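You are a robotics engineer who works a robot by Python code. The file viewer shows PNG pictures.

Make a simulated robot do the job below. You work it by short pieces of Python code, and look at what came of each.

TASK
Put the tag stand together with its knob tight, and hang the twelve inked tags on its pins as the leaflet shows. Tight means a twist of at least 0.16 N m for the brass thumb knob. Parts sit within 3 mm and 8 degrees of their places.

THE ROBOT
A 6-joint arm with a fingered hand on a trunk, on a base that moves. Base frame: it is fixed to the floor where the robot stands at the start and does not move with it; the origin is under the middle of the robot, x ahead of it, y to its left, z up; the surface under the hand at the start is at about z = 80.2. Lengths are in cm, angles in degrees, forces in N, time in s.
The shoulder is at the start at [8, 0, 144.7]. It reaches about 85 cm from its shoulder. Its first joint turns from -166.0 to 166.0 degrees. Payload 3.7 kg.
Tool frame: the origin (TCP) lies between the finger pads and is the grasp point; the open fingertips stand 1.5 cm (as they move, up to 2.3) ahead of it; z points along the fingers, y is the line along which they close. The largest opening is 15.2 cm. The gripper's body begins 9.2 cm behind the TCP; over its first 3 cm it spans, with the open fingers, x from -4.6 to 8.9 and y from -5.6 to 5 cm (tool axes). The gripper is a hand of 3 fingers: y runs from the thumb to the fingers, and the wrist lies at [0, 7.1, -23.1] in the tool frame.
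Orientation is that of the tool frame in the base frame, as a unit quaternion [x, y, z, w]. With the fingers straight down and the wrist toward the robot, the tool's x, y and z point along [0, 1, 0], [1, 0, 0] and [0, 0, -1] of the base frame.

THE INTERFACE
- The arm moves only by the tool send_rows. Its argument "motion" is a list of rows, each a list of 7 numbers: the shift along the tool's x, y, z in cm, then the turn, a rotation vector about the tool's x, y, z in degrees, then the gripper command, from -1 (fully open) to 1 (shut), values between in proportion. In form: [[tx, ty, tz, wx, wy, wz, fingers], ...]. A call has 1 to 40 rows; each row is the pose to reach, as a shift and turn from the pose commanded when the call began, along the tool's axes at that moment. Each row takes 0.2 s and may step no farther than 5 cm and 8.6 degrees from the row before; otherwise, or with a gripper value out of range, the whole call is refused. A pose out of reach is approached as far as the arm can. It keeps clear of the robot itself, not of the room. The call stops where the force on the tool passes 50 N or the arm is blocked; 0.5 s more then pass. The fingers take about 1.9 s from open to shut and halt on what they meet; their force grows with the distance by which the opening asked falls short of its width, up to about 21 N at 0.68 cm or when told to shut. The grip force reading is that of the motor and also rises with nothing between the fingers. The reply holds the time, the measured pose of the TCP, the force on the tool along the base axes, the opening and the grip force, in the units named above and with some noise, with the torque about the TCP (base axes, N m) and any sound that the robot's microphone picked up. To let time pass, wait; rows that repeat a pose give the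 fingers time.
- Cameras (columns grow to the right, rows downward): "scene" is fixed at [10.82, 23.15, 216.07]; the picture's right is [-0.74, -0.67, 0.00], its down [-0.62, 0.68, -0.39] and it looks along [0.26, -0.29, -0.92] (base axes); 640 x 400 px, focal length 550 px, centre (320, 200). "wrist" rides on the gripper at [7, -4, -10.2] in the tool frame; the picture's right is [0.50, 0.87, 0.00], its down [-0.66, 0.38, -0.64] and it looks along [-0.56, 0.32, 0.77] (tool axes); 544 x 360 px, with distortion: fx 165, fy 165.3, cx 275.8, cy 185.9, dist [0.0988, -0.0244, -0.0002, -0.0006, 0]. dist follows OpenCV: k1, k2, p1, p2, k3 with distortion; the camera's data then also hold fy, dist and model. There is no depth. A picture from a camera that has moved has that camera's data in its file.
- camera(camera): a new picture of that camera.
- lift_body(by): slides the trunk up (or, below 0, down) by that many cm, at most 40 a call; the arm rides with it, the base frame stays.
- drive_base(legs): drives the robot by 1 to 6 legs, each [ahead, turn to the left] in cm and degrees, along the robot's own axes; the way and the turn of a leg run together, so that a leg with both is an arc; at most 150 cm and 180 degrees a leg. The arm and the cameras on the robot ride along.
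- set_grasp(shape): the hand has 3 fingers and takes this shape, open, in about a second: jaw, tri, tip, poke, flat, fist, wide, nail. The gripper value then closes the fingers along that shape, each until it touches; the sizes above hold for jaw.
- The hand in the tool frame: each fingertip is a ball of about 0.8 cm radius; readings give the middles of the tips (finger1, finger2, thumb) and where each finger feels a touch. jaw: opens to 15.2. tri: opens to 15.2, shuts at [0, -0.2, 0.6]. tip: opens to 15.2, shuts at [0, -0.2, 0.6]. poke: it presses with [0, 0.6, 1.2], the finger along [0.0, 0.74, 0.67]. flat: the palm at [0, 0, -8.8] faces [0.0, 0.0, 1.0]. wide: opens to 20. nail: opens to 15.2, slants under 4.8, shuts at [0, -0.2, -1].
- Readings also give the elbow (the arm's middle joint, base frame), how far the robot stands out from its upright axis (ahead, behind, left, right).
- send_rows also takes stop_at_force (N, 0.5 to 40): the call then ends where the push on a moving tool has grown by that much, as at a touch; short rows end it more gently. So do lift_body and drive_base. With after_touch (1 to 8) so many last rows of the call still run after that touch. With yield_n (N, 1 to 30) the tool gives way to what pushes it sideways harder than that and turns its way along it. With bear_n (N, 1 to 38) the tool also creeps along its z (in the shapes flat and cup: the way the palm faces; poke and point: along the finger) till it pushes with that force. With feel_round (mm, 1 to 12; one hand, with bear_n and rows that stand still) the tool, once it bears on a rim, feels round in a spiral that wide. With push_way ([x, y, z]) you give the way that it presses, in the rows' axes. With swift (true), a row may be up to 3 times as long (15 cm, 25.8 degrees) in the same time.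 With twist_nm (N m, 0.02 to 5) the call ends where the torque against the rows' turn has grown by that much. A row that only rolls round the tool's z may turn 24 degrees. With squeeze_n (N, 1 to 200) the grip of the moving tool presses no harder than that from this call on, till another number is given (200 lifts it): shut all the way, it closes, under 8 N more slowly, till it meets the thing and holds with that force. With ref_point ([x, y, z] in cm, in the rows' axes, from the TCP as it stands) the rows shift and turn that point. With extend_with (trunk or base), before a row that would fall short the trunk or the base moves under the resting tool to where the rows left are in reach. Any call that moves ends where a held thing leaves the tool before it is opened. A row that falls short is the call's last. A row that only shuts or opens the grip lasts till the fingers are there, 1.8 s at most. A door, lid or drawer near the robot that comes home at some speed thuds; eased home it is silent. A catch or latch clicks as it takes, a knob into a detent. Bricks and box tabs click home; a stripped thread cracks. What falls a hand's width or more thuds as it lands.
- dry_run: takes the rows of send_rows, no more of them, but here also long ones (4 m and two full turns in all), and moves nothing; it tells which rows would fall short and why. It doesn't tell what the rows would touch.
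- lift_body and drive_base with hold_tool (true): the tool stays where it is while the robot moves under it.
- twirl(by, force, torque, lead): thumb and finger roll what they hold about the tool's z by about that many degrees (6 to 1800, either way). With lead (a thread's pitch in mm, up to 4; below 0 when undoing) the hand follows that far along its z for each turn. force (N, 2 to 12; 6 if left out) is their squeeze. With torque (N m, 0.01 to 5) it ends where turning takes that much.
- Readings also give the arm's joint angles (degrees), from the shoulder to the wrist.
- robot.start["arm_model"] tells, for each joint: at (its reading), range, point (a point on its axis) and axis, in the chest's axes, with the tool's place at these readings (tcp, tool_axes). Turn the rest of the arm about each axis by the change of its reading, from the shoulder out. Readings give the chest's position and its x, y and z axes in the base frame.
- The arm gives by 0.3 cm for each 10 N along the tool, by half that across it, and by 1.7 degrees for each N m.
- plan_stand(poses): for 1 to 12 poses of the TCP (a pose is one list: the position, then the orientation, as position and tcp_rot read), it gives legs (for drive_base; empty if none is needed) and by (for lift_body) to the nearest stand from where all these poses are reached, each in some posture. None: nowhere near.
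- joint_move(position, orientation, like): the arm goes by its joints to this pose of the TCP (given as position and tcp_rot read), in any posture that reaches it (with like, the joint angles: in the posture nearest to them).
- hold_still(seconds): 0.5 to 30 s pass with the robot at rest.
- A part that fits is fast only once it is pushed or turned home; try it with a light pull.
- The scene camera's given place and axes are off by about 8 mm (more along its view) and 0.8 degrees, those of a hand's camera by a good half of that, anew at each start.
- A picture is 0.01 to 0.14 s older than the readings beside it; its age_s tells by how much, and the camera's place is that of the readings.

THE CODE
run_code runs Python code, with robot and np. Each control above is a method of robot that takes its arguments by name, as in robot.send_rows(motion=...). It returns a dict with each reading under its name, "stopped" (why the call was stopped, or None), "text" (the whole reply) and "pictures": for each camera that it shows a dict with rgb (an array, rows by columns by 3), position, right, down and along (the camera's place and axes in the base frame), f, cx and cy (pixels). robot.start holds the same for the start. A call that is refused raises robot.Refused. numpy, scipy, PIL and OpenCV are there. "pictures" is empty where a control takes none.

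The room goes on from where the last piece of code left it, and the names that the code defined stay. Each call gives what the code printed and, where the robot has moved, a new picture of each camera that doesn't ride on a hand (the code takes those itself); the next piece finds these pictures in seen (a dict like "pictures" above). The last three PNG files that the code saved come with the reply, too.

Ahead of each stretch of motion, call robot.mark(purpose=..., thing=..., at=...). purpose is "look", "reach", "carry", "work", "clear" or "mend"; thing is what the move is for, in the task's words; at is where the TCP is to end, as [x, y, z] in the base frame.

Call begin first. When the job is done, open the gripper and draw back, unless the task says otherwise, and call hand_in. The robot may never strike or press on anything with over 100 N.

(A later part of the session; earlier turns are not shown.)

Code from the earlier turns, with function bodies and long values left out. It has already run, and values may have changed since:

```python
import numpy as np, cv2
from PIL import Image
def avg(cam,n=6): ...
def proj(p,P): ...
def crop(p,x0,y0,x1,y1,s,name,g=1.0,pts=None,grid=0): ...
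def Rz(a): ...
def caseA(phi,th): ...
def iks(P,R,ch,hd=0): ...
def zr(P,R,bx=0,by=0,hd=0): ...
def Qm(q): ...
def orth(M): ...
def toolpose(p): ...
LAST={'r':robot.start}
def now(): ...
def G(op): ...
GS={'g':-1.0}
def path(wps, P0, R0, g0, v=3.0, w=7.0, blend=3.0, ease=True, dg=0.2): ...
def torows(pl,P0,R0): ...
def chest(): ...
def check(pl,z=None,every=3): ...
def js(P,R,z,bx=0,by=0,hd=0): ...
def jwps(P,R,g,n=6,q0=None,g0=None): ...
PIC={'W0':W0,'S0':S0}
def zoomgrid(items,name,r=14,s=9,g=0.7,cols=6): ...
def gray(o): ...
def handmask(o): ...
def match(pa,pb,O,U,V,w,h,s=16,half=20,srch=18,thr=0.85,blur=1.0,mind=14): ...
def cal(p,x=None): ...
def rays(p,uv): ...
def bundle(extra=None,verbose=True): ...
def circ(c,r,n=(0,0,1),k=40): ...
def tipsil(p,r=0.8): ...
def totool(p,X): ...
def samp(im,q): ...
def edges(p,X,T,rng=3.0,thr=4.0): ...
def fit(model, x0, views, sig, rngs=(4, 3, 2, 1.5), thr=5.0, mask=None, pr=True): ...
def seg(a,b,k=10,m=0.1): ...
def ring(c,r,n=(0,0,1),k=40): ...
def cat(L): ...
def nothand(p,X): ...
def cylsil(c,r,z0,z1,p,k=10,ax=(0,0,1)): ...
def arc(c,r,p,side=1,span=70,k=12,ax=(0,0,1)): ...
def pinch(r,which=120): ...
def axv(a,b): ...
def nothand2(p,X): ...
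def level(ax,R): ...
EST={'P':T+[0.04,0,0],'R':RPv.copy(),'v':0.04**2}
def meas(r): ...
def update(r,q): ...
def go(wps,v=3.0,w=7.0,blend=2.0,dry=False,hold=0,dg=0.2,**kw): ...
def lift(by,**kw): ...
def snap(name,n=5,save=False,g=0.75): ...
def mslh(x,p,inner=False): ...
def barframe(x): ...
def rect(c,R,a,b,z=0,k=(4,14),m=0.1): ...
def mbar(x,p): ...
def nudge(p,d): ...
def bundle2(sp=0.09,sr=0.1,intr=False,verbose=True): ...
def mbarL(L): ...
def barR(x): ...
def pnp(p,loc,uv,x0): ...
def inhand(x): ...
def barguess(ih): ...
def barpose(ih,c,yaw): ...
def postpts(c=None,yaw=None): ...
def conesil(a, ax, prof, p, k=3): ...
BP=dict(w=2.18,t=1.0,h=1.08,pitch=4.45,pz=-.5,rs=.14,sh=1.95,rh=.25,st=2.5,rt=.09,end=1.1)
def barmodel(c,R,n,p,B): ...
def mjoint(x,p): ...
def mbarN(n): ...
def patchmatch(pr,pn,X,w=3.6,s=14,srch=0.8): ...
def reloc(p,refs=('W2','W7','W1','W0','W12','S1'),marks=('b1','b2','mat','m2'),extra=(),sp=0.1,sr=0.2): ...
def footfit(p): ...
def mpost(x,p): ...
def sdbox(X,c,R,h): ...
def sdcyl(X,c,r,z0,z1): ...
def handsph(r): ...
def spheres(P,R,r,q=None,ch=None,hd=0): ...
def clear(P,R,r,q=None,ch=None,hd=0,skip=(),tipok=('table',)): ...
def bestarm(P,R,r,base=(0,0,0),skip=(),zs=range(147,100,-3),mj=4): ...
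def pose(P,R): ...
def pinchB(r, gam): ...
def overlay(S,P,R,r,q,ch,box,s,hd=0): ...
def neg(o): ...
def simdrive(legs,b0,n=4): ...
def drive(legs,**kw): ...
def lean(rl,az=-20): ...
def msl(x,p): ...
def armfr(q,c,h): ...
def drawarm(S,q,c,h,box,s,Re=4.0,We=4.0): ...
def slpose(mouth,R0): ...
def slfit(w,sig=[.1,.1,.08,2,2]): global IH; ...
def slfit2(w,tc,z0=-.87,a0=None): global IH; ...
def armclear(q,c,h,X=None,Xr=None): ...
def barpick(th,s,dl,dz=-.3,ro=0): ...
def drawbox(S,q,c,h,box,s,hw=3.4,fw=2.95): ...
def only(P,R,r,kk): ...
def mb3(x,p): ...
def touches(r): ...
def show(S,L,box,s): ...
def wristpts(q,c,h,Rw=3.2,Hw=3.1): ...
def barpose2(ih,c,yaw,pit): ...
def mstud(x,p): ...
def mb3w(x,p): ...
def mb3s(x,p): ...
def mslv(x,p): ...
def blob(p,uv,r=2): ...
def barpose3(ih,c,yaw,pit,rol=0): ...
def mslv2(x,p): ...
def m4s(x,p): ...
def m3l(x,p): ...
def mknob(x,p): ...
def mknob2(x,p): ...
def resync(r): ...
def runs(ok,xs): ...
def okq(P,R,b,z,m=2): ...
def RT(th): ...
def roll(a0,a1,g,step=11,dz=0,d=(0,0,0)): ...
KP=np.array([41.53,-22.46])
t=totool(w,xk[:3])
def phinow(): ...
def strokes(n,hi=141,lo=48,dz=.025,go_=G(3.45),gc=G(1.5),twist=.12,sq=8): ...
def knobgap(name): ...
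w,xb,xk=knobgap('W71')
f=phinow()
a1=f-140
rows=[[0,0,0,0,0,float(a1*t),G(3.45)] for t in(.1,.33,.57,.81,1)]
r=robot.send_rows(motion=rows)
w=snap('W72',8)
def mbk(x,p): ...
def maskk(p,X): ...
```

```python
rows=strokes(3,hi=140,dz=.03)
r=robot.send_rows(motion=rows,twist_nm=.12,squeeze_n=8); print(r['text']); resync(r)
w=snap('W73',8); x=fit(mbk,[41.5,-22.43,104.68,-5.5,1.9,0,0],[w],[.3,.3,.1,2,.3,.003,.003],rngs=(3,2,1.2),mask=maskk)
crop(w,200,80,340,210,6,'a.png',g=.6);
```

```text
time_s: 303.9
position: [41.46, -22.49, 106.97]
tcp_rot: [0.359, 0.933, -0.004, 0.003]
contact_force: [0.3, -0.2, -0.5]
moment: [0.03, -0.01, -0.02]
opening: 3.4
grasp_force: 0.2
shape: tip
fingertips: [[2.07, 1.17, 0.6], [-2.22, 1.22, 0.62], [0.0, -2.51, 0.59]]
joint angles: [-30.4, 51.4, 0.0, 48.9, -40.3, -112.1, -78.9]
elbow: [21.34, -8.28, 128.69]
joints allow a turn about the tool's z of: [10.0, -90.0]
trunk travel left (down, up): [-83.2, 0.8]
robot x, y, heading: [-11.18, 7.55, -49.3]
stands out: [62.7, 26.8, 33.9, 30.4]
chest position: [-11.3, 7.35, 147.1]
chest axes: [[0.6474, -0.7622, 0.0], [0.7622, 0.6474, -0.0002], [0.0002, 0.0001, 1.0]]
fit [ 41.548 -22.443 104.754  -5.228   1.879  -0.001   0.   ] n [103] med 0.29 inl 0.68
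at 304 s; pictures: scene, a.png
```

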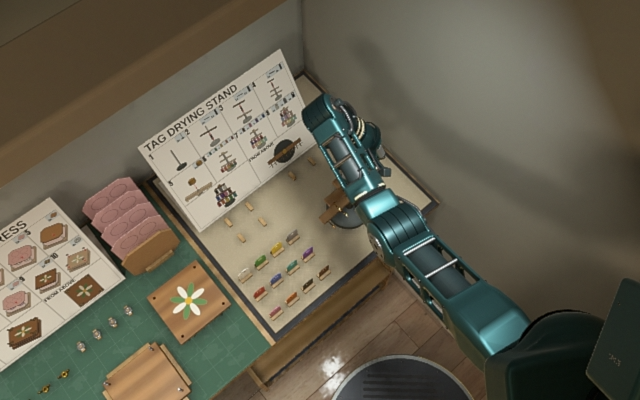

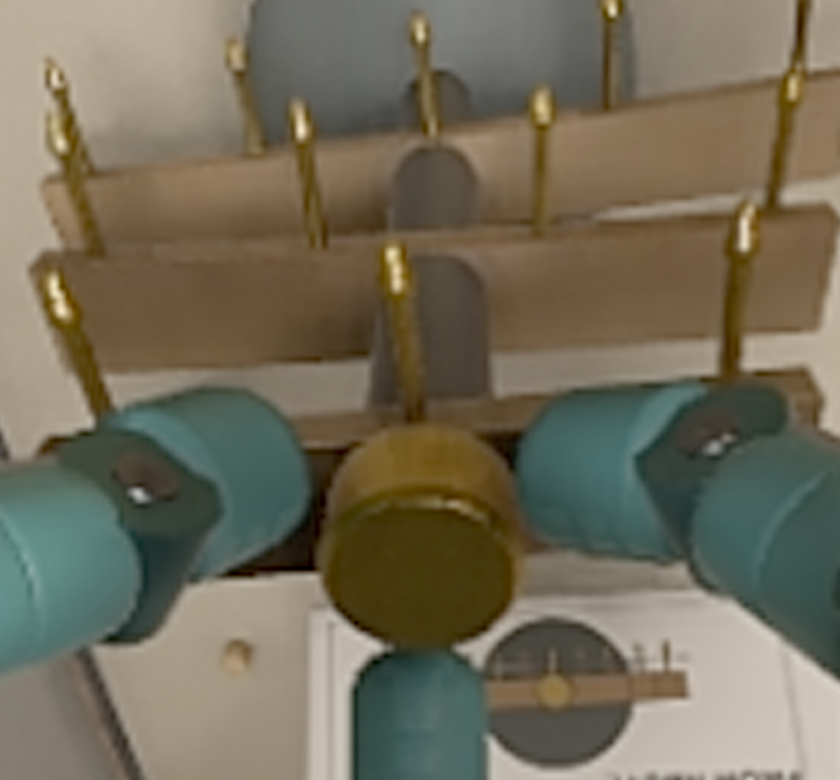

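```python
def strokes2(n,dz0,hi=140,lo=48,step=10,go_=G(3.5),gc=G(1.5),dxy=(0,0)):
    f=phinow(); rows=[]; a=0; d=EST['R'].T@np.array([dxy[0],dxy[1],-dz0])
    for i in range(n):
        a1=f-hi; a2=f-lo
        if abs(a1-a)>1:
            a+=np.clip(a1-a,-8,8); rows.append([*d,0,0,a,go_])
            k=int(np.ceil(abs(a1-a)/22)); rows+=[[*d,0,0,a+(a1-a)*(j+1)/k,go_] for j in range(k)]; a=a1
        rows.append([*d,0,0,a,gc]); k=int(np.ceil((a2-a)/step))
        rows+=[[*d,0,0,a+(a2-a)*(j+1)/k,gc] for j in range(k)]; a=a2
        rows.append([*d,0,0,a,go_])
    return [list(map(float,x)) for x in rows]
rows=strokes2(2,.27,dxy=(.02,.03))
r=robot.send_rows(motion=rows,twist_nm=.11,squeeze_n=9); print(r['text']); resync(r); print(phinow())
w=snap('W74',8); x=fit(mbk,[41.5,-22.43,104.68,-5.5,1.82,0,0],[w],[.3,.3,.1,3,.3,.003,.003],rngs=(4,3,2,1.2),mask=maskk)
crop(w,200,80,340,210,6,'a.png',g=.6);
```

```text
time_s: 314.6
position: [41.53, -22.31, 106.35]
tcp_rot: [0.358, 0.934, -0.004, 0.005]
contact_force: [0.6, 0.3, -0.5]
moment: [0.01, 0.04, -0.01]
opening: 3.41
grasp_force: 0.0
shape: tip
fingertips: [[2.21, 1.31, 0.66], [-2.22, 1.22, 0.62], [0.0, -2.51, 0.59]]
joint angles: [-30.6, 51.3, 0.0, 48.2, -40.0, -111.4, -78.0]
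elbow: [20.85, -8.35, 128.4]
joints allow a turn about the tool's z of: [30.0, -90.0]
trunk travel left (down, up): [-83.2, 0.8]
robot x, y, heading: [-11.18, 7.55, -49.2]
stands out: [62.7, 26.8, 34.0, 30.4]
chest position: [-11.31, 7.33, 147.1]
chest axes: [[0.6475, -0.7621, -0.0001], [0.7621, 0.6475, -0.0001], [0.0001, 0.0, 1.0]]
48.04061187296282
fit [ 41.534 -22.393 104.72   -6.345   1.792  -0.001   0.   ] n [112] med 0.35 inl 0.59
at 315 s; pictures: scene, a.png
```

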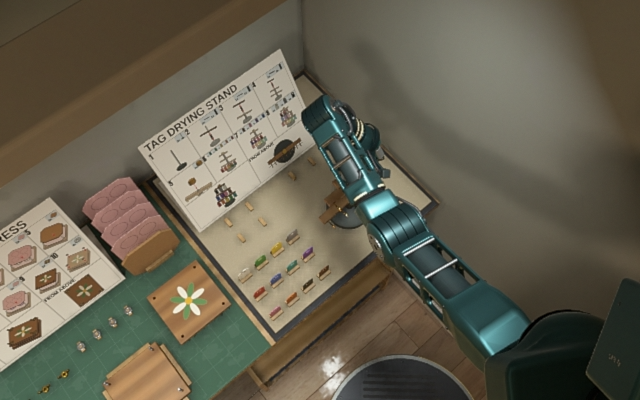

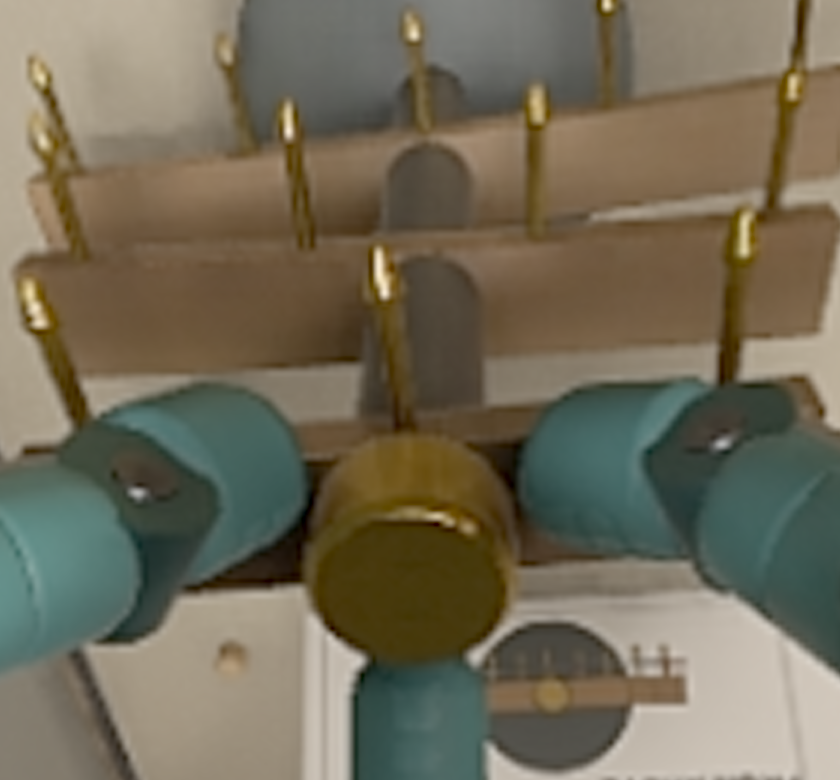

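```python
rows=strokes2(2,-.12,step=8.4,dxy=(0,-.04))
r=robot.send_rows(motion=rows,twist_nm=.11,squeeze_n=10); print(r['text']); resync(r); print(phinow())
w=snap('W75',8); x=fit(mbk,[41.5,-22.43,104.68,-6,1.79,0,0],[w],[.3,.3,.1,3,.3,.003,.003],rngs=(4,3,2,1.2),mask=maskk)
crop(w,200,80,340,210,6,'a.png',g=.6);
```

```text
time_s: 325.5
position: [41.41, -22.32, 106.48]
tcp_rot: [0.36, 0.933, -0.005, 0.006]
contact_force: [0.9, -0.6, 0.2]
moment: [0.0, -0.01, 0.0]
opening: 3.4
grasp_force: 0.1
shape: tip
fingertips: [[2.02, 1.09, 0.6], [-2.2, 1.22, 0.54], [0.0, -2.51, 0.59]]
joint angles: [-30.6, 51.1, 0.0, 49.0, -40.2, -111.9, -78.1]
elbow: [21.09, -8.42, 128.46]
joints allow a turn about the tool's z of: [30.0, -90.0]
trunk travel left (down, up): [-83.2, 0.8]
robot x, y, heading: [-11.18, 7.55, -49.3]
stands out: [62.6, 26.8, 34.0, 30.4]
chest position: [-11.31, 7.33, 147.1]
chest axes: [[0.6474, -0.7621, -0.0001], [0.7621, 0.6474, -0.0001], [0.0001, 0.0, 1.0]]
47.85756606704741
fit [ 41.504 -22.429 104.659  -6.192   1.703  -0.001   0.   ] n [115] med 0.36 inl 0.58
at 326 s; pictures: scene, a.png
```

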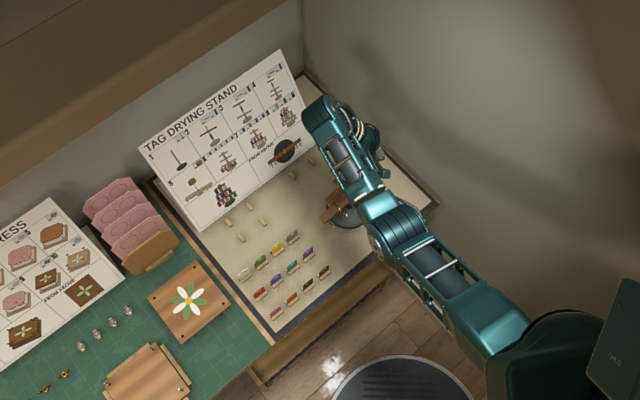

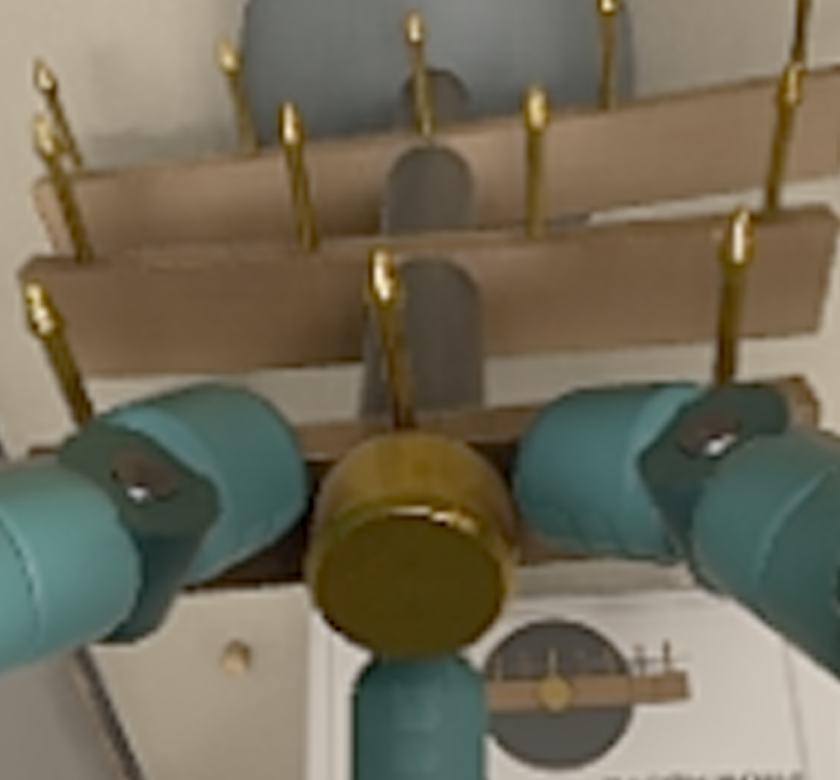

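```python
def regrip(hi=140,dz=0,go_=G(3.5),gc=G(1.5),sq=15):
    f=phinow(); a1=f-hi; d=EST['R'].T@np.array([0,0,-dz]); a=np.clip(a1,-8,8); rows=[]
    if LAST['r']['grasp_force']>1: rows.append([0,0,0,0,0,0,go_])
    rows.append([*d,0,0,a,go_]); k=int(np.ceil(abs(a1-a)/22)); rows+=[[*d,0,0,a+(a1-a)*(j+1)/k,go_] for j in range(k)]
    rows.append([*d,0,0,a1,gc]); r=robot.send_rows(motion=[list(map(float,x)) for x in rows],squeeze_n=sq); resync(r); GS['g']=gc
    print('grip',r['position'],r['contact_force'],r['moment'],r['grasp_force'],touches(r)); return r
def turn(a,step,tw,gc=G(1.5)):
    k=int(np.ceil(a/step)); r=robot.send_rows(motion=[[0,0,0,0,0,float(a*(j+1)/k),gc] for j in range(k)],twist_nm=tw); resync(r); GS['g']=gc
    print('turn',round(phinow(),1),r['stopped'],r['position'],r['contact_force'],r['moment'],r['grasp_force'],touches(r),[l for l in r['text'].split('\n') if 'sound' in l or 'heard' in l]); return r
r=regrip(dz=.05); r=turn(90,6,.19)
w=snap('W76',8); x=fit(mbk,[41.5,-22.43,104.68,-6,1.68,0,0],[w],[.3,.3,.1,3,.3,.003,.003],rngs=(4,3,2,1.2),mask=maskk)
crop(w,200,80,340,210,6,'a.png',g=.6);
```

```text
grip [41.63, -22.52, 106.45] [-1.1, -0.3, 0.2] [-0.03, 0.05, 0.0] 11.6 [[1.28, 0.79, 0.51], [-1.22, 0.72, 0.54], [-0.03, -1.24, 0.52]]
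turn 50.1 None [41.4, -22.47, 106.36] [-3.0, 0.1, -0.6] [0.0, 0.07, 0.02] 15.2 [[1.3, 0.72, 0.59], [-1.3, 0.71, 0.52], [0.0, -1.31, 0.57]] []
fit [ 41.584 -22.447 104.684  -5.288   1.537  -0.      0.   ] n [100] med 0.37 inl 0.62
at 332 s; pictures: scene, a.png
```

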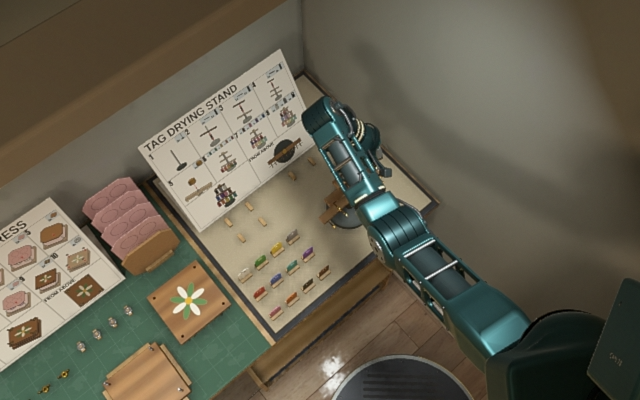

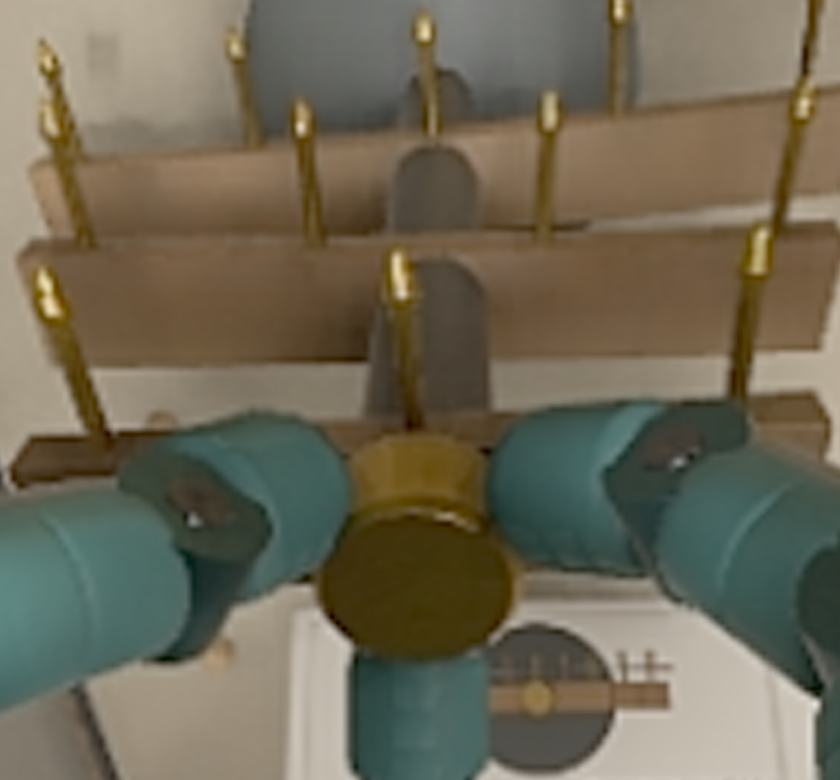

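```python
f=phinow(); a1=f-140; d=EST['R'].T@np.array([-.08,0,0])
rows=[[0,0,0,0,0,0,G(3.5)],[*d,0,0,-8,G(3.5)]]+[[*d,0,0,-8+(a1+8)*t,G(3.5)] for t in(.25,.5,.75,1)]
r=robot.send_rows(motion=[list(map(float,x)) for x in rows]); resync(r); print(np.round(EST['P'],2),r['contact_force'],touches(r))
w=snap('W77',8); x=fit(mbk,[41.5,-22.43,104.68,-5.5,1.75,0,0],[w],[.3,.3,.1,3,.3,.003,.003],rngs=(4,3,2,1.2),mask=maskk); footfit(w)
Image.fromarray(np.hstack([crop(cal(PIC['W72']),220,80,330,200,7,None,g=.5),crop(w,220,80,330,200,7,None,g=.5,pts=mbk(x,w)[0])])).save('a.png')
crop(cal(avg('scene',10)),320,145,380,215,12,'b.png',g=.55);
```

```text
[ 41.54 -22.42 106.58] [0.5, -0.5, -0.4] [None, None, None]
fit [ 41.506 -22.45  104.755  -5.767   1.848  -0.     -0.   ] n [120] med 0.23 inl 0.82
fit [ 41.542 -22.505   5.93 ] n [103] med 0.15 inl 0.75
at 334 s; pictures: scene, a.png, b.png
```

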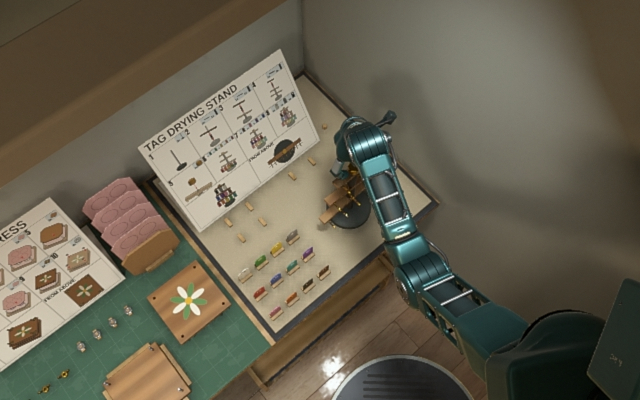

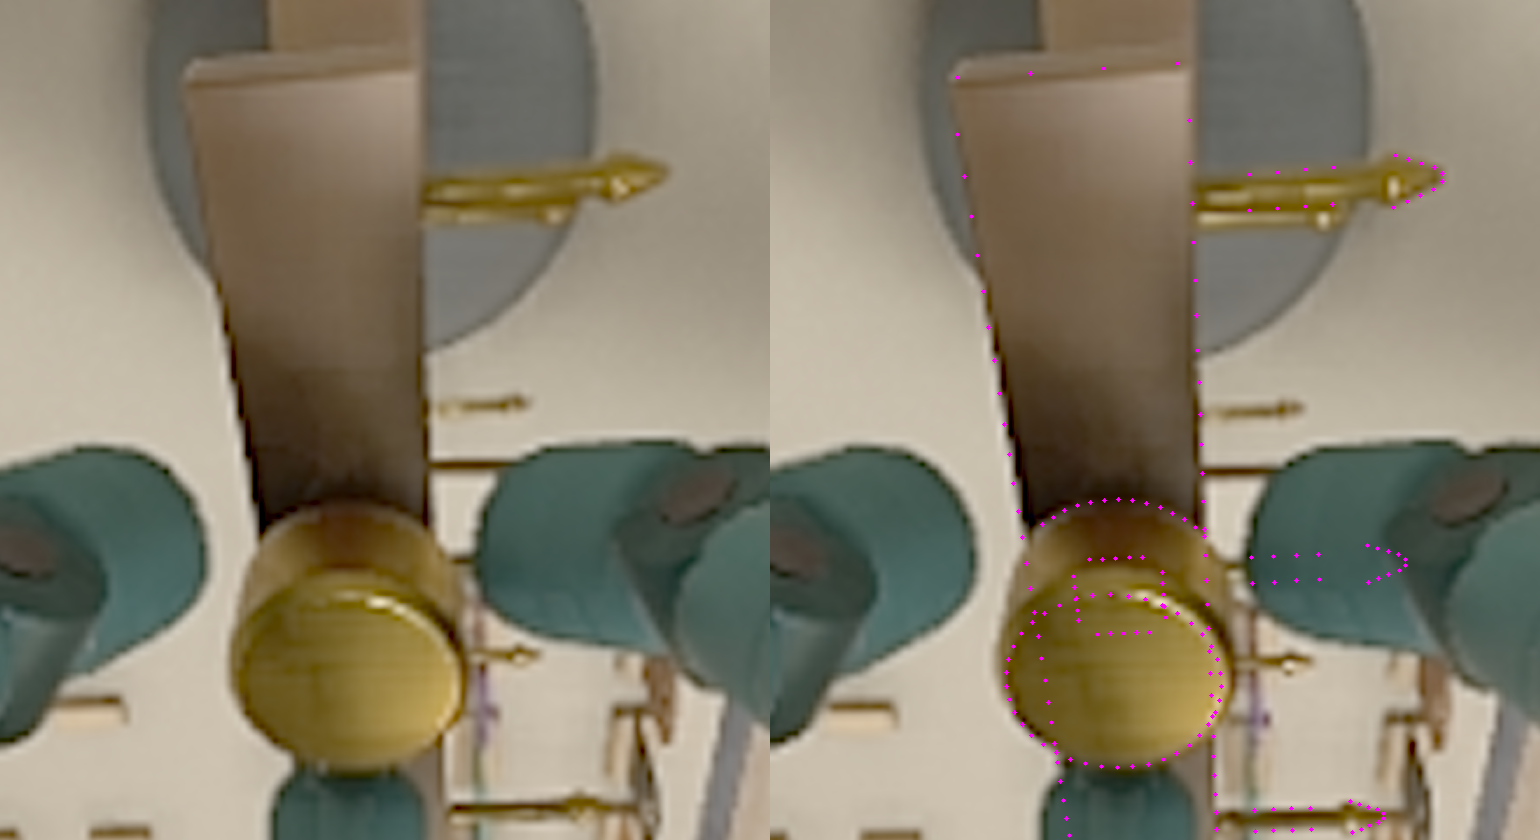

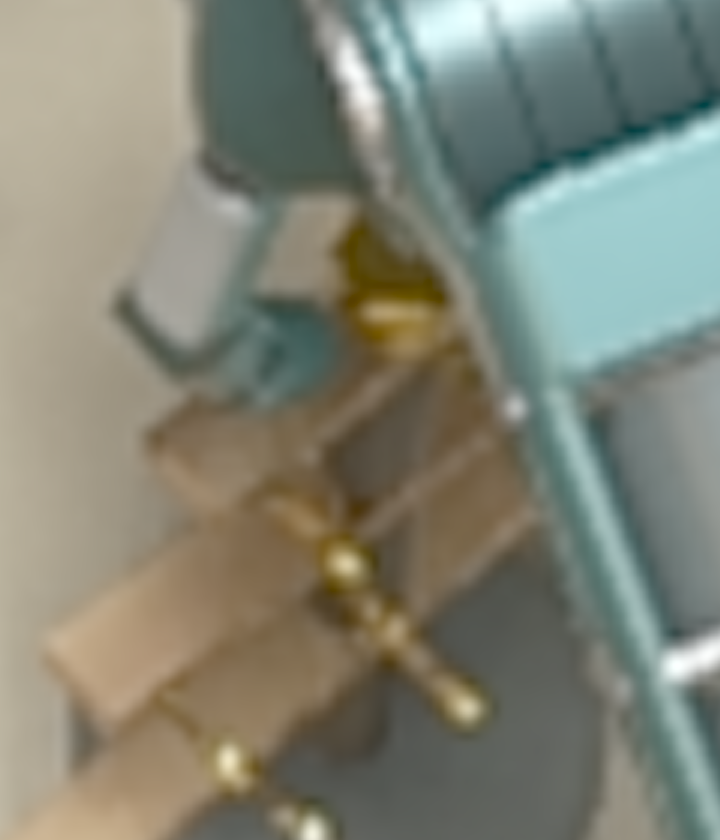

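```python
r=robot.send_rows(motion=[[0,0,0,0,0,0,G(1.5)]],squeeze_n=12); resync(r); GS['g']=G(1.5)
for i in range(4):
    r=turn(phinow()-48,9,.11)
    if r['stopped'] or abs(r['moment'][2])>.07 or i==3: break
    r=regrip(sq=12)
w=snap('W78',6); crop(w,200,80,340,210,6,'a.png',g=.6);
```

```text
turn 47.8 None [41.48, -22.35, 106.55] [0.8, 0.0, 0.4] [0.03, 0.02, 0.06] 10.9 [[1.31, 0.59, 0.71], [-1.21, 0.64, 0.51], [0.04, -1.33, 0.57]] []
grip [41.46, -22.41, 106.32] [-0.3, 0.6, 0.4] [0.0, -0.02, -0.02] 8.3 [[1.27, 0.57, 0.6], [-1.21, 0.64, 0.59], [-0.01, -1.41, 0.49]]
turn 112.3 stopped in row 4: the torque grew by the amount asked; the commanded pose is now the measured one [41.43, -22.35, 106.4] [0.3, 1.2, 0.5] [0.02, 0.03, 0.04] 11.7 [[1.22, 0.59, 0.58], [-1.05, 0.63, 0.54], [0.0, -1.49, 0.54]] []
at 343 s; pictures: scene, a.png
```

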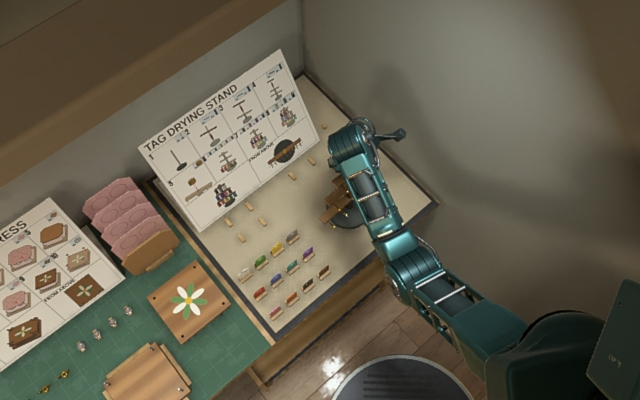

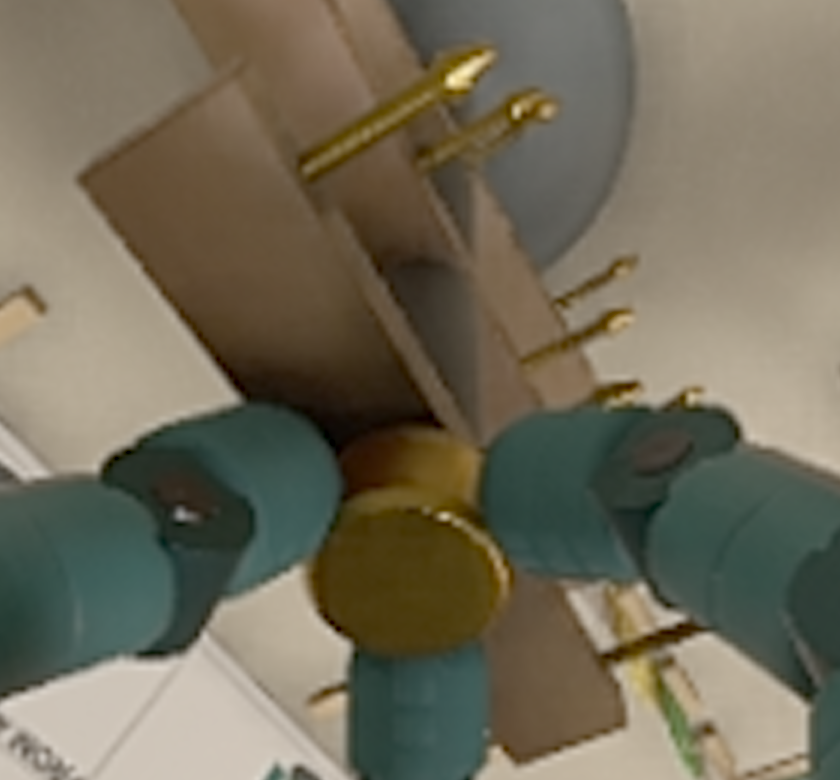

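```python
def mbarall(x,p): return cat([barmodel(np.array([x[0],x[1],z]),Rz(y),n,p,BP) for z,y,n in((x[2],x[3],3),(x[2]-7.17,x[4],4),(x[2]-14.34,x[5],5))])
def pinsonly(x,p):
    o=[]
    for z,yw,n in((x[2],x[3],3),(x[2]-7.17,x[4],4),(x[2]-14.34,x[5],5)):
        R=Rz(yw)
        for y in(np.arange(n)-(n-1)/2)*BP['pitch']:
            a=np.array([x[0],x[1],z])+R@[-BP['w']/2,y,BP['pz']]; m,w_=conesil(a,-R[:,0],[((.6,BP['rs']),(1.6,BP['rs'])),((BP['sh'],BP['rh']),(BP['st'],BP['rt']))],p,4); o+=[m,seg(a-R[:,0]*BP['st']-w_*.04,a-R[:,0]*BP['st']+w_*.04,2)]
    return cat(o)
S10=cal(avg('scene',8))
r=robot.send_rows(motion=[[0,0,0,0,0,a,G(1.2)] for a in(0,0,1.5,3,4.5,6,7.5,9,10.5,12,13.5,15,16.5,18,19.5,21,22.5,24)],squeeze_n=20,twist_nm=.17); resync(r); GS['g']=G(1.2)
print(round(phinow(),1),r['stopped'],r['contact_force'],r['moment'],r['grasp_force'],[l for l in r['text'].split('\n') if 'sound' in l or 'heard' in l])
S11=cal(avg('scene',8)); w=snap('W79',6)
Image.fromarray(np.hstack([crop(S,305,165,385,235,9,None,g=.6) for S in(S10,S11)])).save('a.png')
```

```text
88.4 None [0.8, -0.4, -0.2] [0.01, 0.02, 0.15] 19.8 []
at 350 s; pictures: scene, a.png
```

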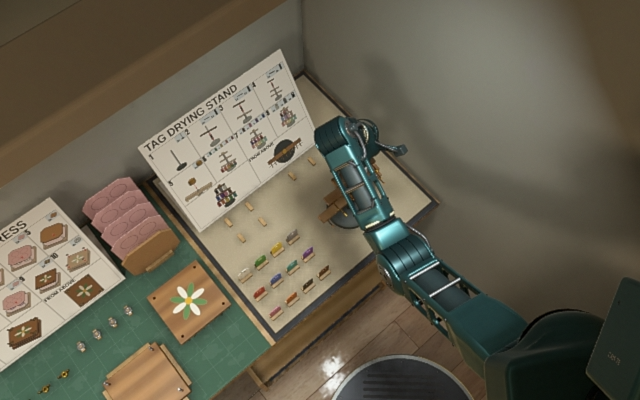

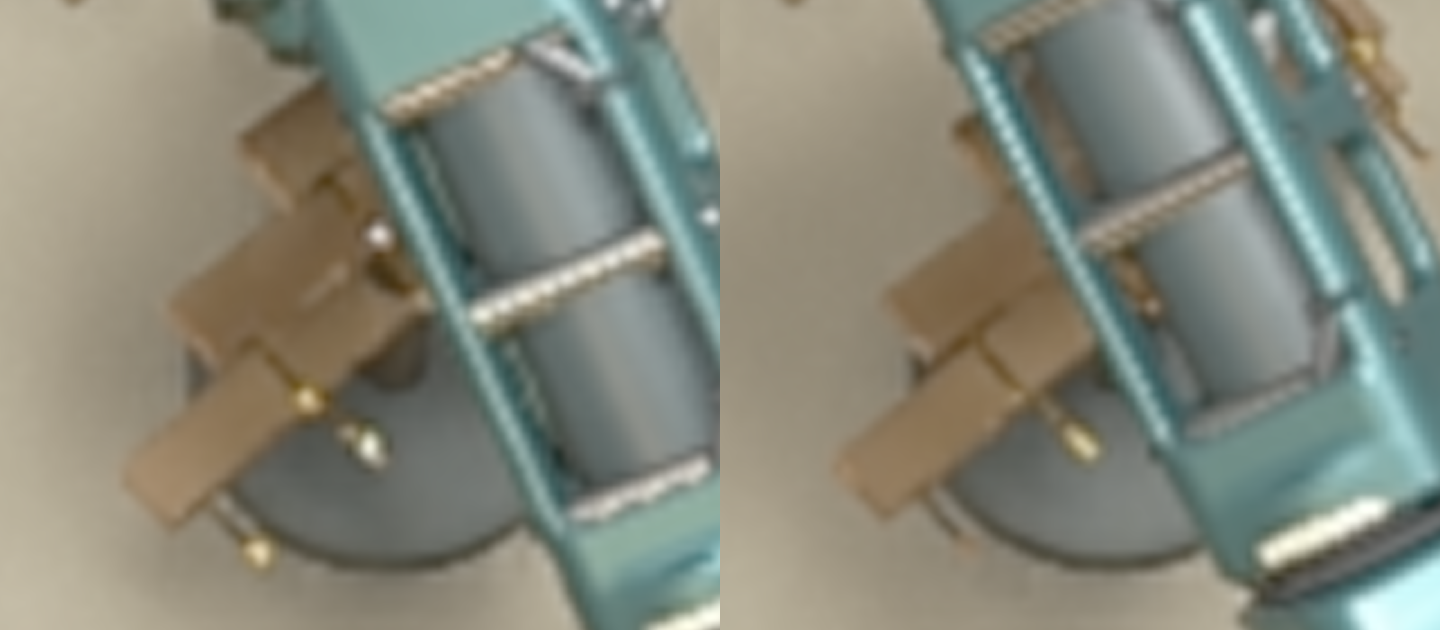

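```python
print(np.round(fit(pinsonly,[41.5,-22.43,104.7,-6,-8,-4.5],[cal(PIC['W78'])],[.3,.3,.1,3,3,3],rngs=(4,3,2,1.2),mask=nothand,pr=False),2))
print(np.round(fit(pinsonly,[41.5,-22.43,104.7,-8,-9,-6],[cal(PIC['W79'])],[.3,.3,.1,3,3,3],rngs=(4,3,2,1.2),mask=nothand,pr=False),2))
r=robot.send_rows(motion=[[0,0,0,0,0,a,G(1.2)] for a in(2,4,6,8,10,12,14)],twist_nm=.11); resync(r); GS['g']=G(1.2)
print(round(phinow(),1),r['stopped'],r['contact_force'],r['moment'],r['grasp_force'],[l for l in r['text'].split('\n') if 'sound' in l or 'heard' in l])
S12=cal(avg('scene',8)); w=snap('W80',6)
x=fit(pinsonly,[41.5,-22.43,104.7,-8,-9,-6],[w],[.3,.3,.1,3,3,3],rngs=(5,4,3,2,1.2),mask=nothand)
Image.fromarray(np.hstack([crop(S12,305,165,385,235,9,None,g=.6),crop(w,200,70,340,196,5,None,g=.6,pts=pinsonly(x,w)[0])])).save('a.png')
```

```text
[ 42.06 -22.55 104.61  -8.68  -8.47  -5.05]
[ 41.97 -22.57 104.62 -11.96 -10.68  -7.19]
74.6 None [1.0, -1.7, -0.2] [0.01, 0.03, 0.18] 19.8 []
fit [ 41.958 -22.629 104.604 -13.563 -11.332  -7.495] n [202] med 0.3 inl 0.64
at 352 s; pictures: scene, a.png
```

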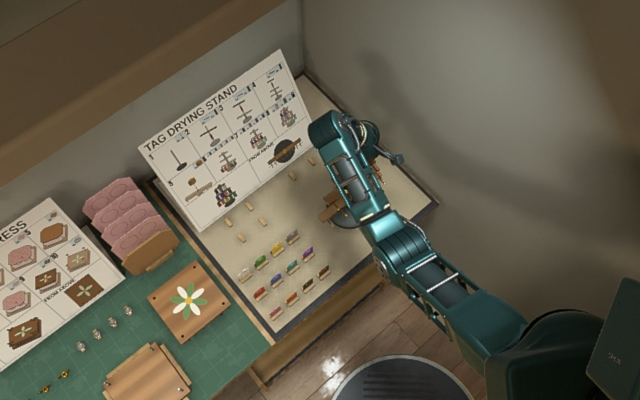

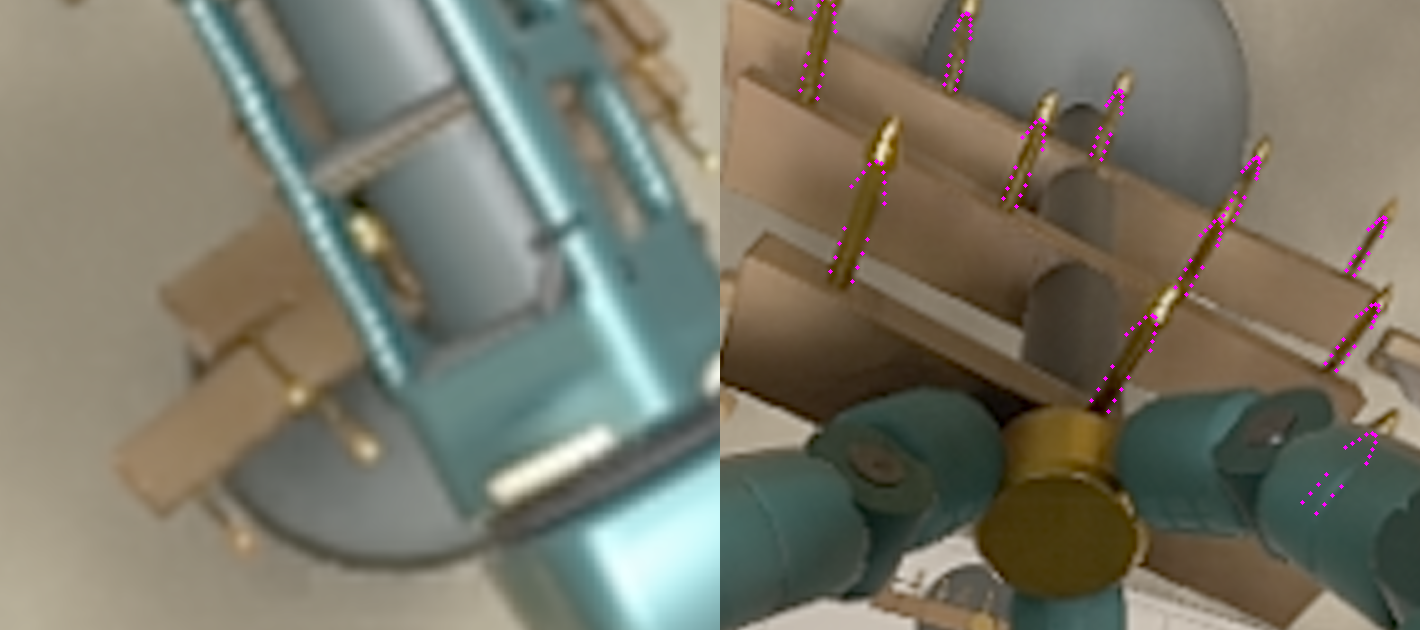

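```python
r=robot.send_rows(motion=[[0,0,0,0,0,a,G(1.2)] for a in(2,4.5,7,9.5,12,14.5,17,19,19)],twist_nm=.12); resync(r); GS['g']=G(1.2)
print(round(phinow(),1),r['stopped'],r['contact_force'],r['moment'],r['grasp_force']); print(r['text'])
S13=cal(avg('scene',8)); w=snap('W81',6)
x=fit(pinsonly,[41.5,-22.43,104.7,-13.5,-11.3,-7.5],[w],[.03,.1,.1,3,3,3],rngs=(5,4,3,2,1.2),mask=nothand)
Image.fromarray(np.hstack([crop(S13,305,165,385,235,9,None,g=.6),crop(w,200,70,340,196,5,None,g=.6,pts=pinsonly(x,w)[0])])).save('a.png')
```

```text
55.7 None [0.1, -0.9, 1.4] [0.03, 0.03, 0.27] 19.6
time_s: 355.8
position: [41.41, -22.36, 106.44]
tcp_rot: [0.295, 0.955, -0.004, 0.005]
contact_force: [0.1, -0.9, 1.4]
moment: [0.03, 0.03, 0.27]
opening: 2.57
grasp_force: 19.6
shape: tip
fingertips: [[1.65, 0.9, 0.55], [-1.65, 0.9, 0.46], [0.02, -2.04, 0.5]]
touch: [[1.12, 0.7, 0.52], [-1.2, 0.65, 0.47], [0.06, -1.47, 0.54]]
joint angles: [-30.8, 48.5, 0.0, 54.0, -41.3, -108.9, -86.0]
elbow: [20.42, -7.9, 126.91]
joints allow a turn about the tool's z of: [40.0, -90.0]
trunk travel left (down, up): [-83.2, 0.8]
robot x, y, heading: [-11.18, 7.55, -49.3]
stands out: [61.9, 26.8, 33.7, 30.4]
chest position: [-11.37, 7.31, 147.14]
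chest axes: [[0.6474, -0.7621, 0.0], [0.7621, 0.6474, 0.0], [0.0, 0.0, 1.0]]
fit [ 41.774 -22.561 104.757 -16.166 -12.869  -9.175] n [212] med 0.31 inl 0.65
at 356 s; pictures: scene, a.png
```

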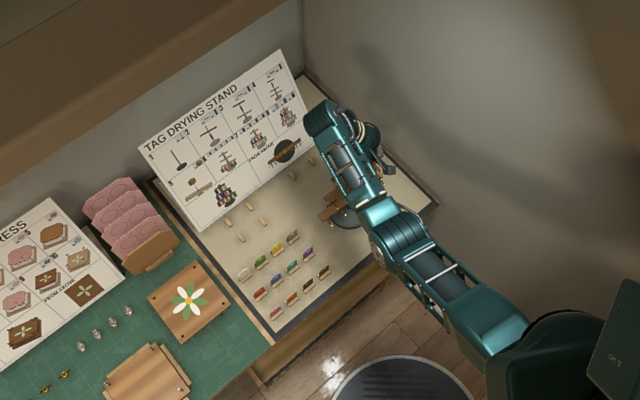

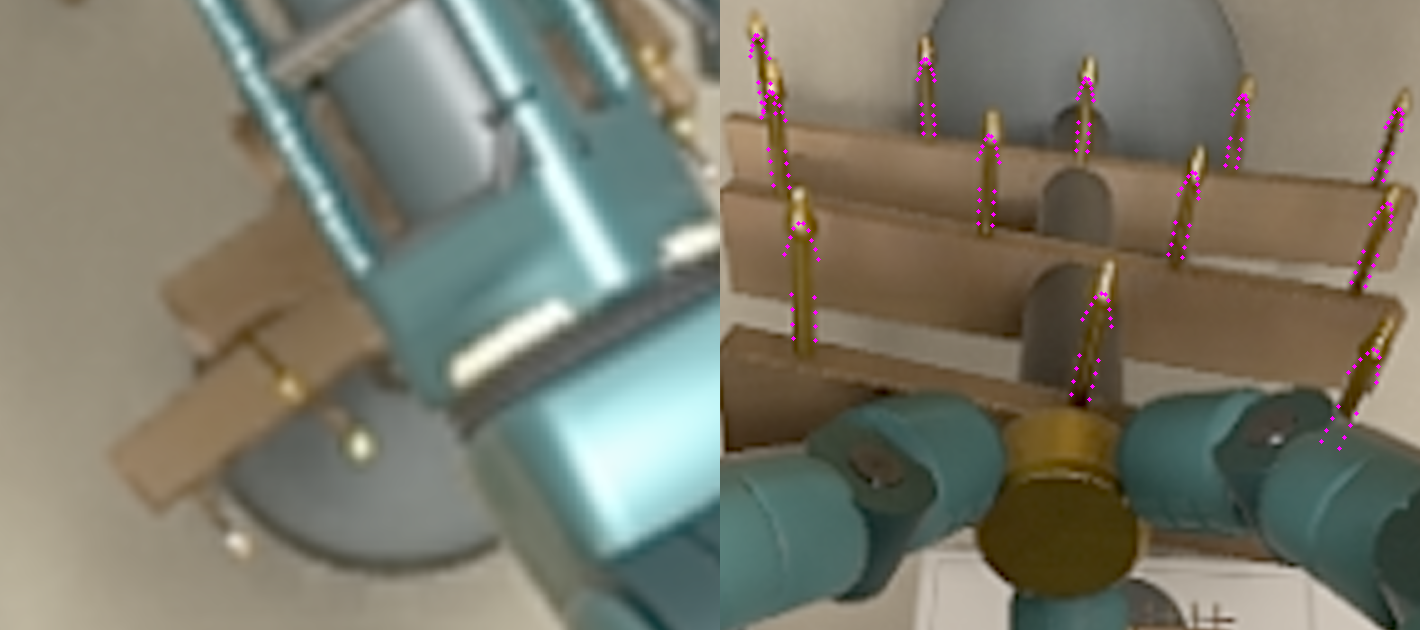

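```python
P0=EST['P'].copy(); R1=caseA(75,0)
robot.mark(purpose='clear',thing='brass thumb knob',at=list(map(float,P0+[-1.5,1.5,4])))
print(js(P0+[-1.5,1.5,4],R1,147.1,-11.35,7.3,-49.6))
r=go([(None,None,G(4.6)),(P0+[0,0,.3],None,None),(P0+[0,0,2.4],caseA(68,0),None),(P0+[-1.5,1.5,4],R1,None)],v=[1,.2,1.2,1.2],w=7,blend=1,dg=.17)
w=snap('W82',8,save=True)
```

```text
76, -42,-109,-110
stopped None | P [ 39.87 -20.86 110.4 ] inn [-0.    0.04  0.04] [ 0.21 -0.12 -0.48] F [0.0, -0.5, 0.4] M [-0.01, 0.04, -0.01] op 4.77 gf 0.0 q [-32, 42, 76, -43, -110, -110] chest [-11.36, 7.33, 147.14]
   fingertips: [[2.62, 1.5, 0.68], [-2.75, 1.53, 0.53], [0.01, -3.07, 0.59]]
at 359 s; pictures: scene, W82.png
```

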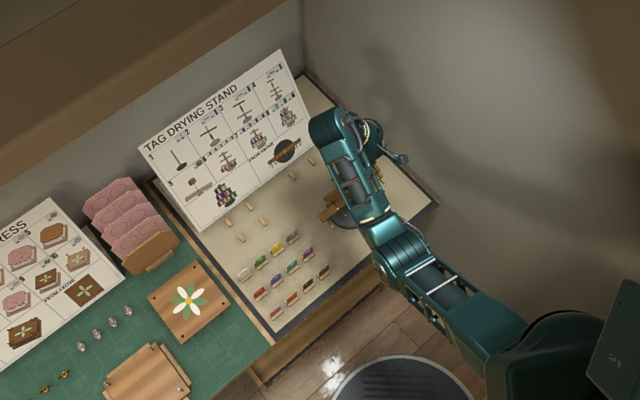

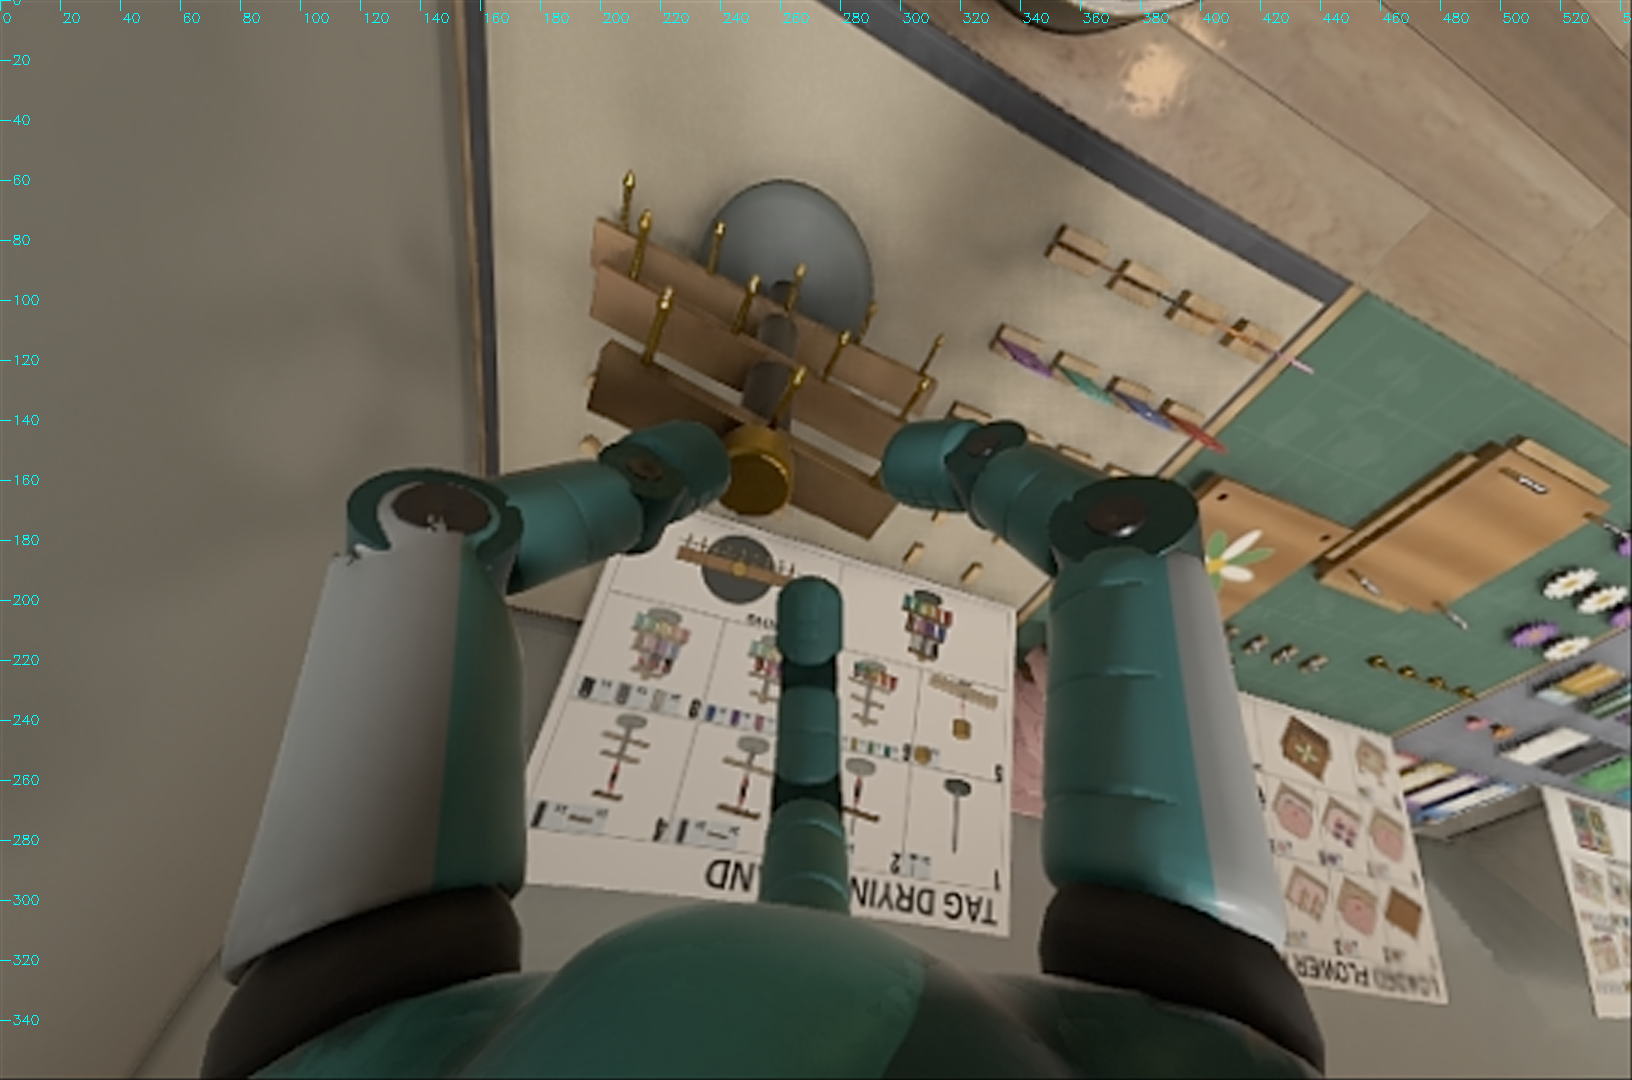

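```python
ST=dict(c=np.array([41.5,-22.43]),z=[104.68,97.52,90.3],yaw=[-15.,-12.5,-9.],n=[3,4,5],off=np.zeros((3,2)))
def barc(i): return np.r_[ST['c']+ST['off'][i],ST['z'][i]]
def standsdf(X):
    d=np.minimum(sdcyl(X,ST['c'],1.06,83,103.7),sdcyl(X,ST['c'],1.36,104.7,106.5))
    for i in range(3):
        L=(ST['n'][i]-1)*2.193+1.22; d=np.minimum(d,sdbox(X,barc(i)-[0,0,.5],Rz(ST['yaw'][i]),[1.09,L,.5]))
    return d
def vis(p,X,sdf=standsdf,s0=.6,eps=-.03):
    D=p['position']-X; L=np.linalg.norm(D,axis=1,keepdims=True); D=D/L; ok=np.ones(len(X),bool)
    for s in np.arange(s0,22,.3): ok&=(sdf(X+D*s)>eps)|(s>L[:,0])
    return ok
def barsil(c,R,n,p):
    L=(n-1)*2.193+1.22; W=1.09; f=lambda a,y,z:c+R@np.array([a,y,z]); v=R.T@(p['position']-c); o=[]
    sx=np.sign(v[0]) if abs(v[0])>W else 0; sy=np.sign(v[1]) if abs(v[1])>L else 0
    for s in(1,-1):
        o.append(seg(f(s*W,-L,-1 if s==sx else 0),f(s*W,L,-1 if s==sx else 0),30,.03)); o.append(seg(f(-W,s*L,-1 if s==sy else 0),f(W,s*L,-1 if s==sy else 0),8,.12))
    for y in(np.arange(n)-(n-1)/2)*BP['pitch']:
        a=f(-W,y,BP['pz']); m,w_=conesil(a,-R[:,0],[((.6,BP['rs']),(1.6,BP['rs'])),((BP['sh'],BP['rh']),(BP['st'],BP['rt']))],p,3); o+=[m,seg(a-R[:,0]*BP['st']-w_*.04,a-R[:,0]*BP['st']+w_*.04,2)]
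    return cat(o)
def fitbar(i,views,sig=(.2,.2,.05,2),rngs=(2.5,1.5,1.0),mask=None):
    mk=(lambda p,X:nothand(p,X)&vis(p,X)) if mask is None else mask
    return fit(lambda x,p:barsil(np.array(x[:3]),Rz(x[3]),ST['n'][i],p),[*barc(i),ST['yaw'][i]],views,sig,rngs=rngs,thr=3,mask=mk)
w=cal(PIC['W82']); footfit(w); pts=[]
for i in range(3):
    x=fitbar(i,[w]); X=barsil(x[:3],Rz(x[3]),ST['n'][i],w)[0]; pts.append(X[vis(w,X)])
crop(w,185,50,325,190,7,'a.png',g=.6,pts=np.vstack(pts));
for k in('W81','W80','W78','W73'):
    print(k); 
    if k=='W78': ST['yaw']=[-7.5,-8,-4.6]
    if k=='W73': ST['yaw']=[-5.5,-7.9,-4.5]
    if k=='W80': ST['yaw']=[-13,-11,-7.4]
    for i in range(3): fitbar(i,[cal(PIC[k])])
ST['yaw']=[-15.,-12.5,-9.]
```

```text
fit [ 41.171 -22.516   5.907] n [85] med 0.17 inl 0.85
fit [ 41.389 -22.502 104.671 -14.83 ] n [83] med 0.09 inl 0.87
fit [ 41.407 -22.518  97.504 -12.756] n [116] med 0.19 inl 0.78
fit [ 41.444 -22.517  90.354  -7.944] n [129] med 0.25 inl 0.69
W81
fit [ 41.322 -22.426 104.71  -16.066] n [76] med 0.23 inl 0.76
fit [ 41.313 -22.46   97.522 -13.337] n [125] med 0.18 inl 0.82
fit [ 41.532 -22.507  90.321  -9.281] n [125] med 0.3 inl 0.67
W80
fit [ 41.408 -22.508 104.616 -14.021] n [81] med 0.15 inl 0.75
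fit [ 41.399 -22.547  97.491 -11.771] n [111] med 0.18 inl 0.8
fit [ 41.492 -22.527  90.296  -6.666] n [128] med 0.33 inl 0.62
W78
fit [ 41.502 -22.441 104.616  -8.383] n [72] med 0.18 inl 0.82
fit [ 41.51  -22.458  97.462  -8.434] n [79] med 0.26 inl 0.68
fit [ 41.502 -22.483  90.252  -4.651] n [107] med 0.23 inl 0.67
W73
fit [ 41.565 -22.465 104.703  -5.515] n [61] med 0.3 inl 0.67
fit [ 41.543 -22.458  97.537  -8.11 ] n [126] med 0.15 inl 0.8
fit [ 41.516 -22.465  90.341  -4.645] n [123] med 0.22 inl 0.72
at 359 s; pictures: a.png
```

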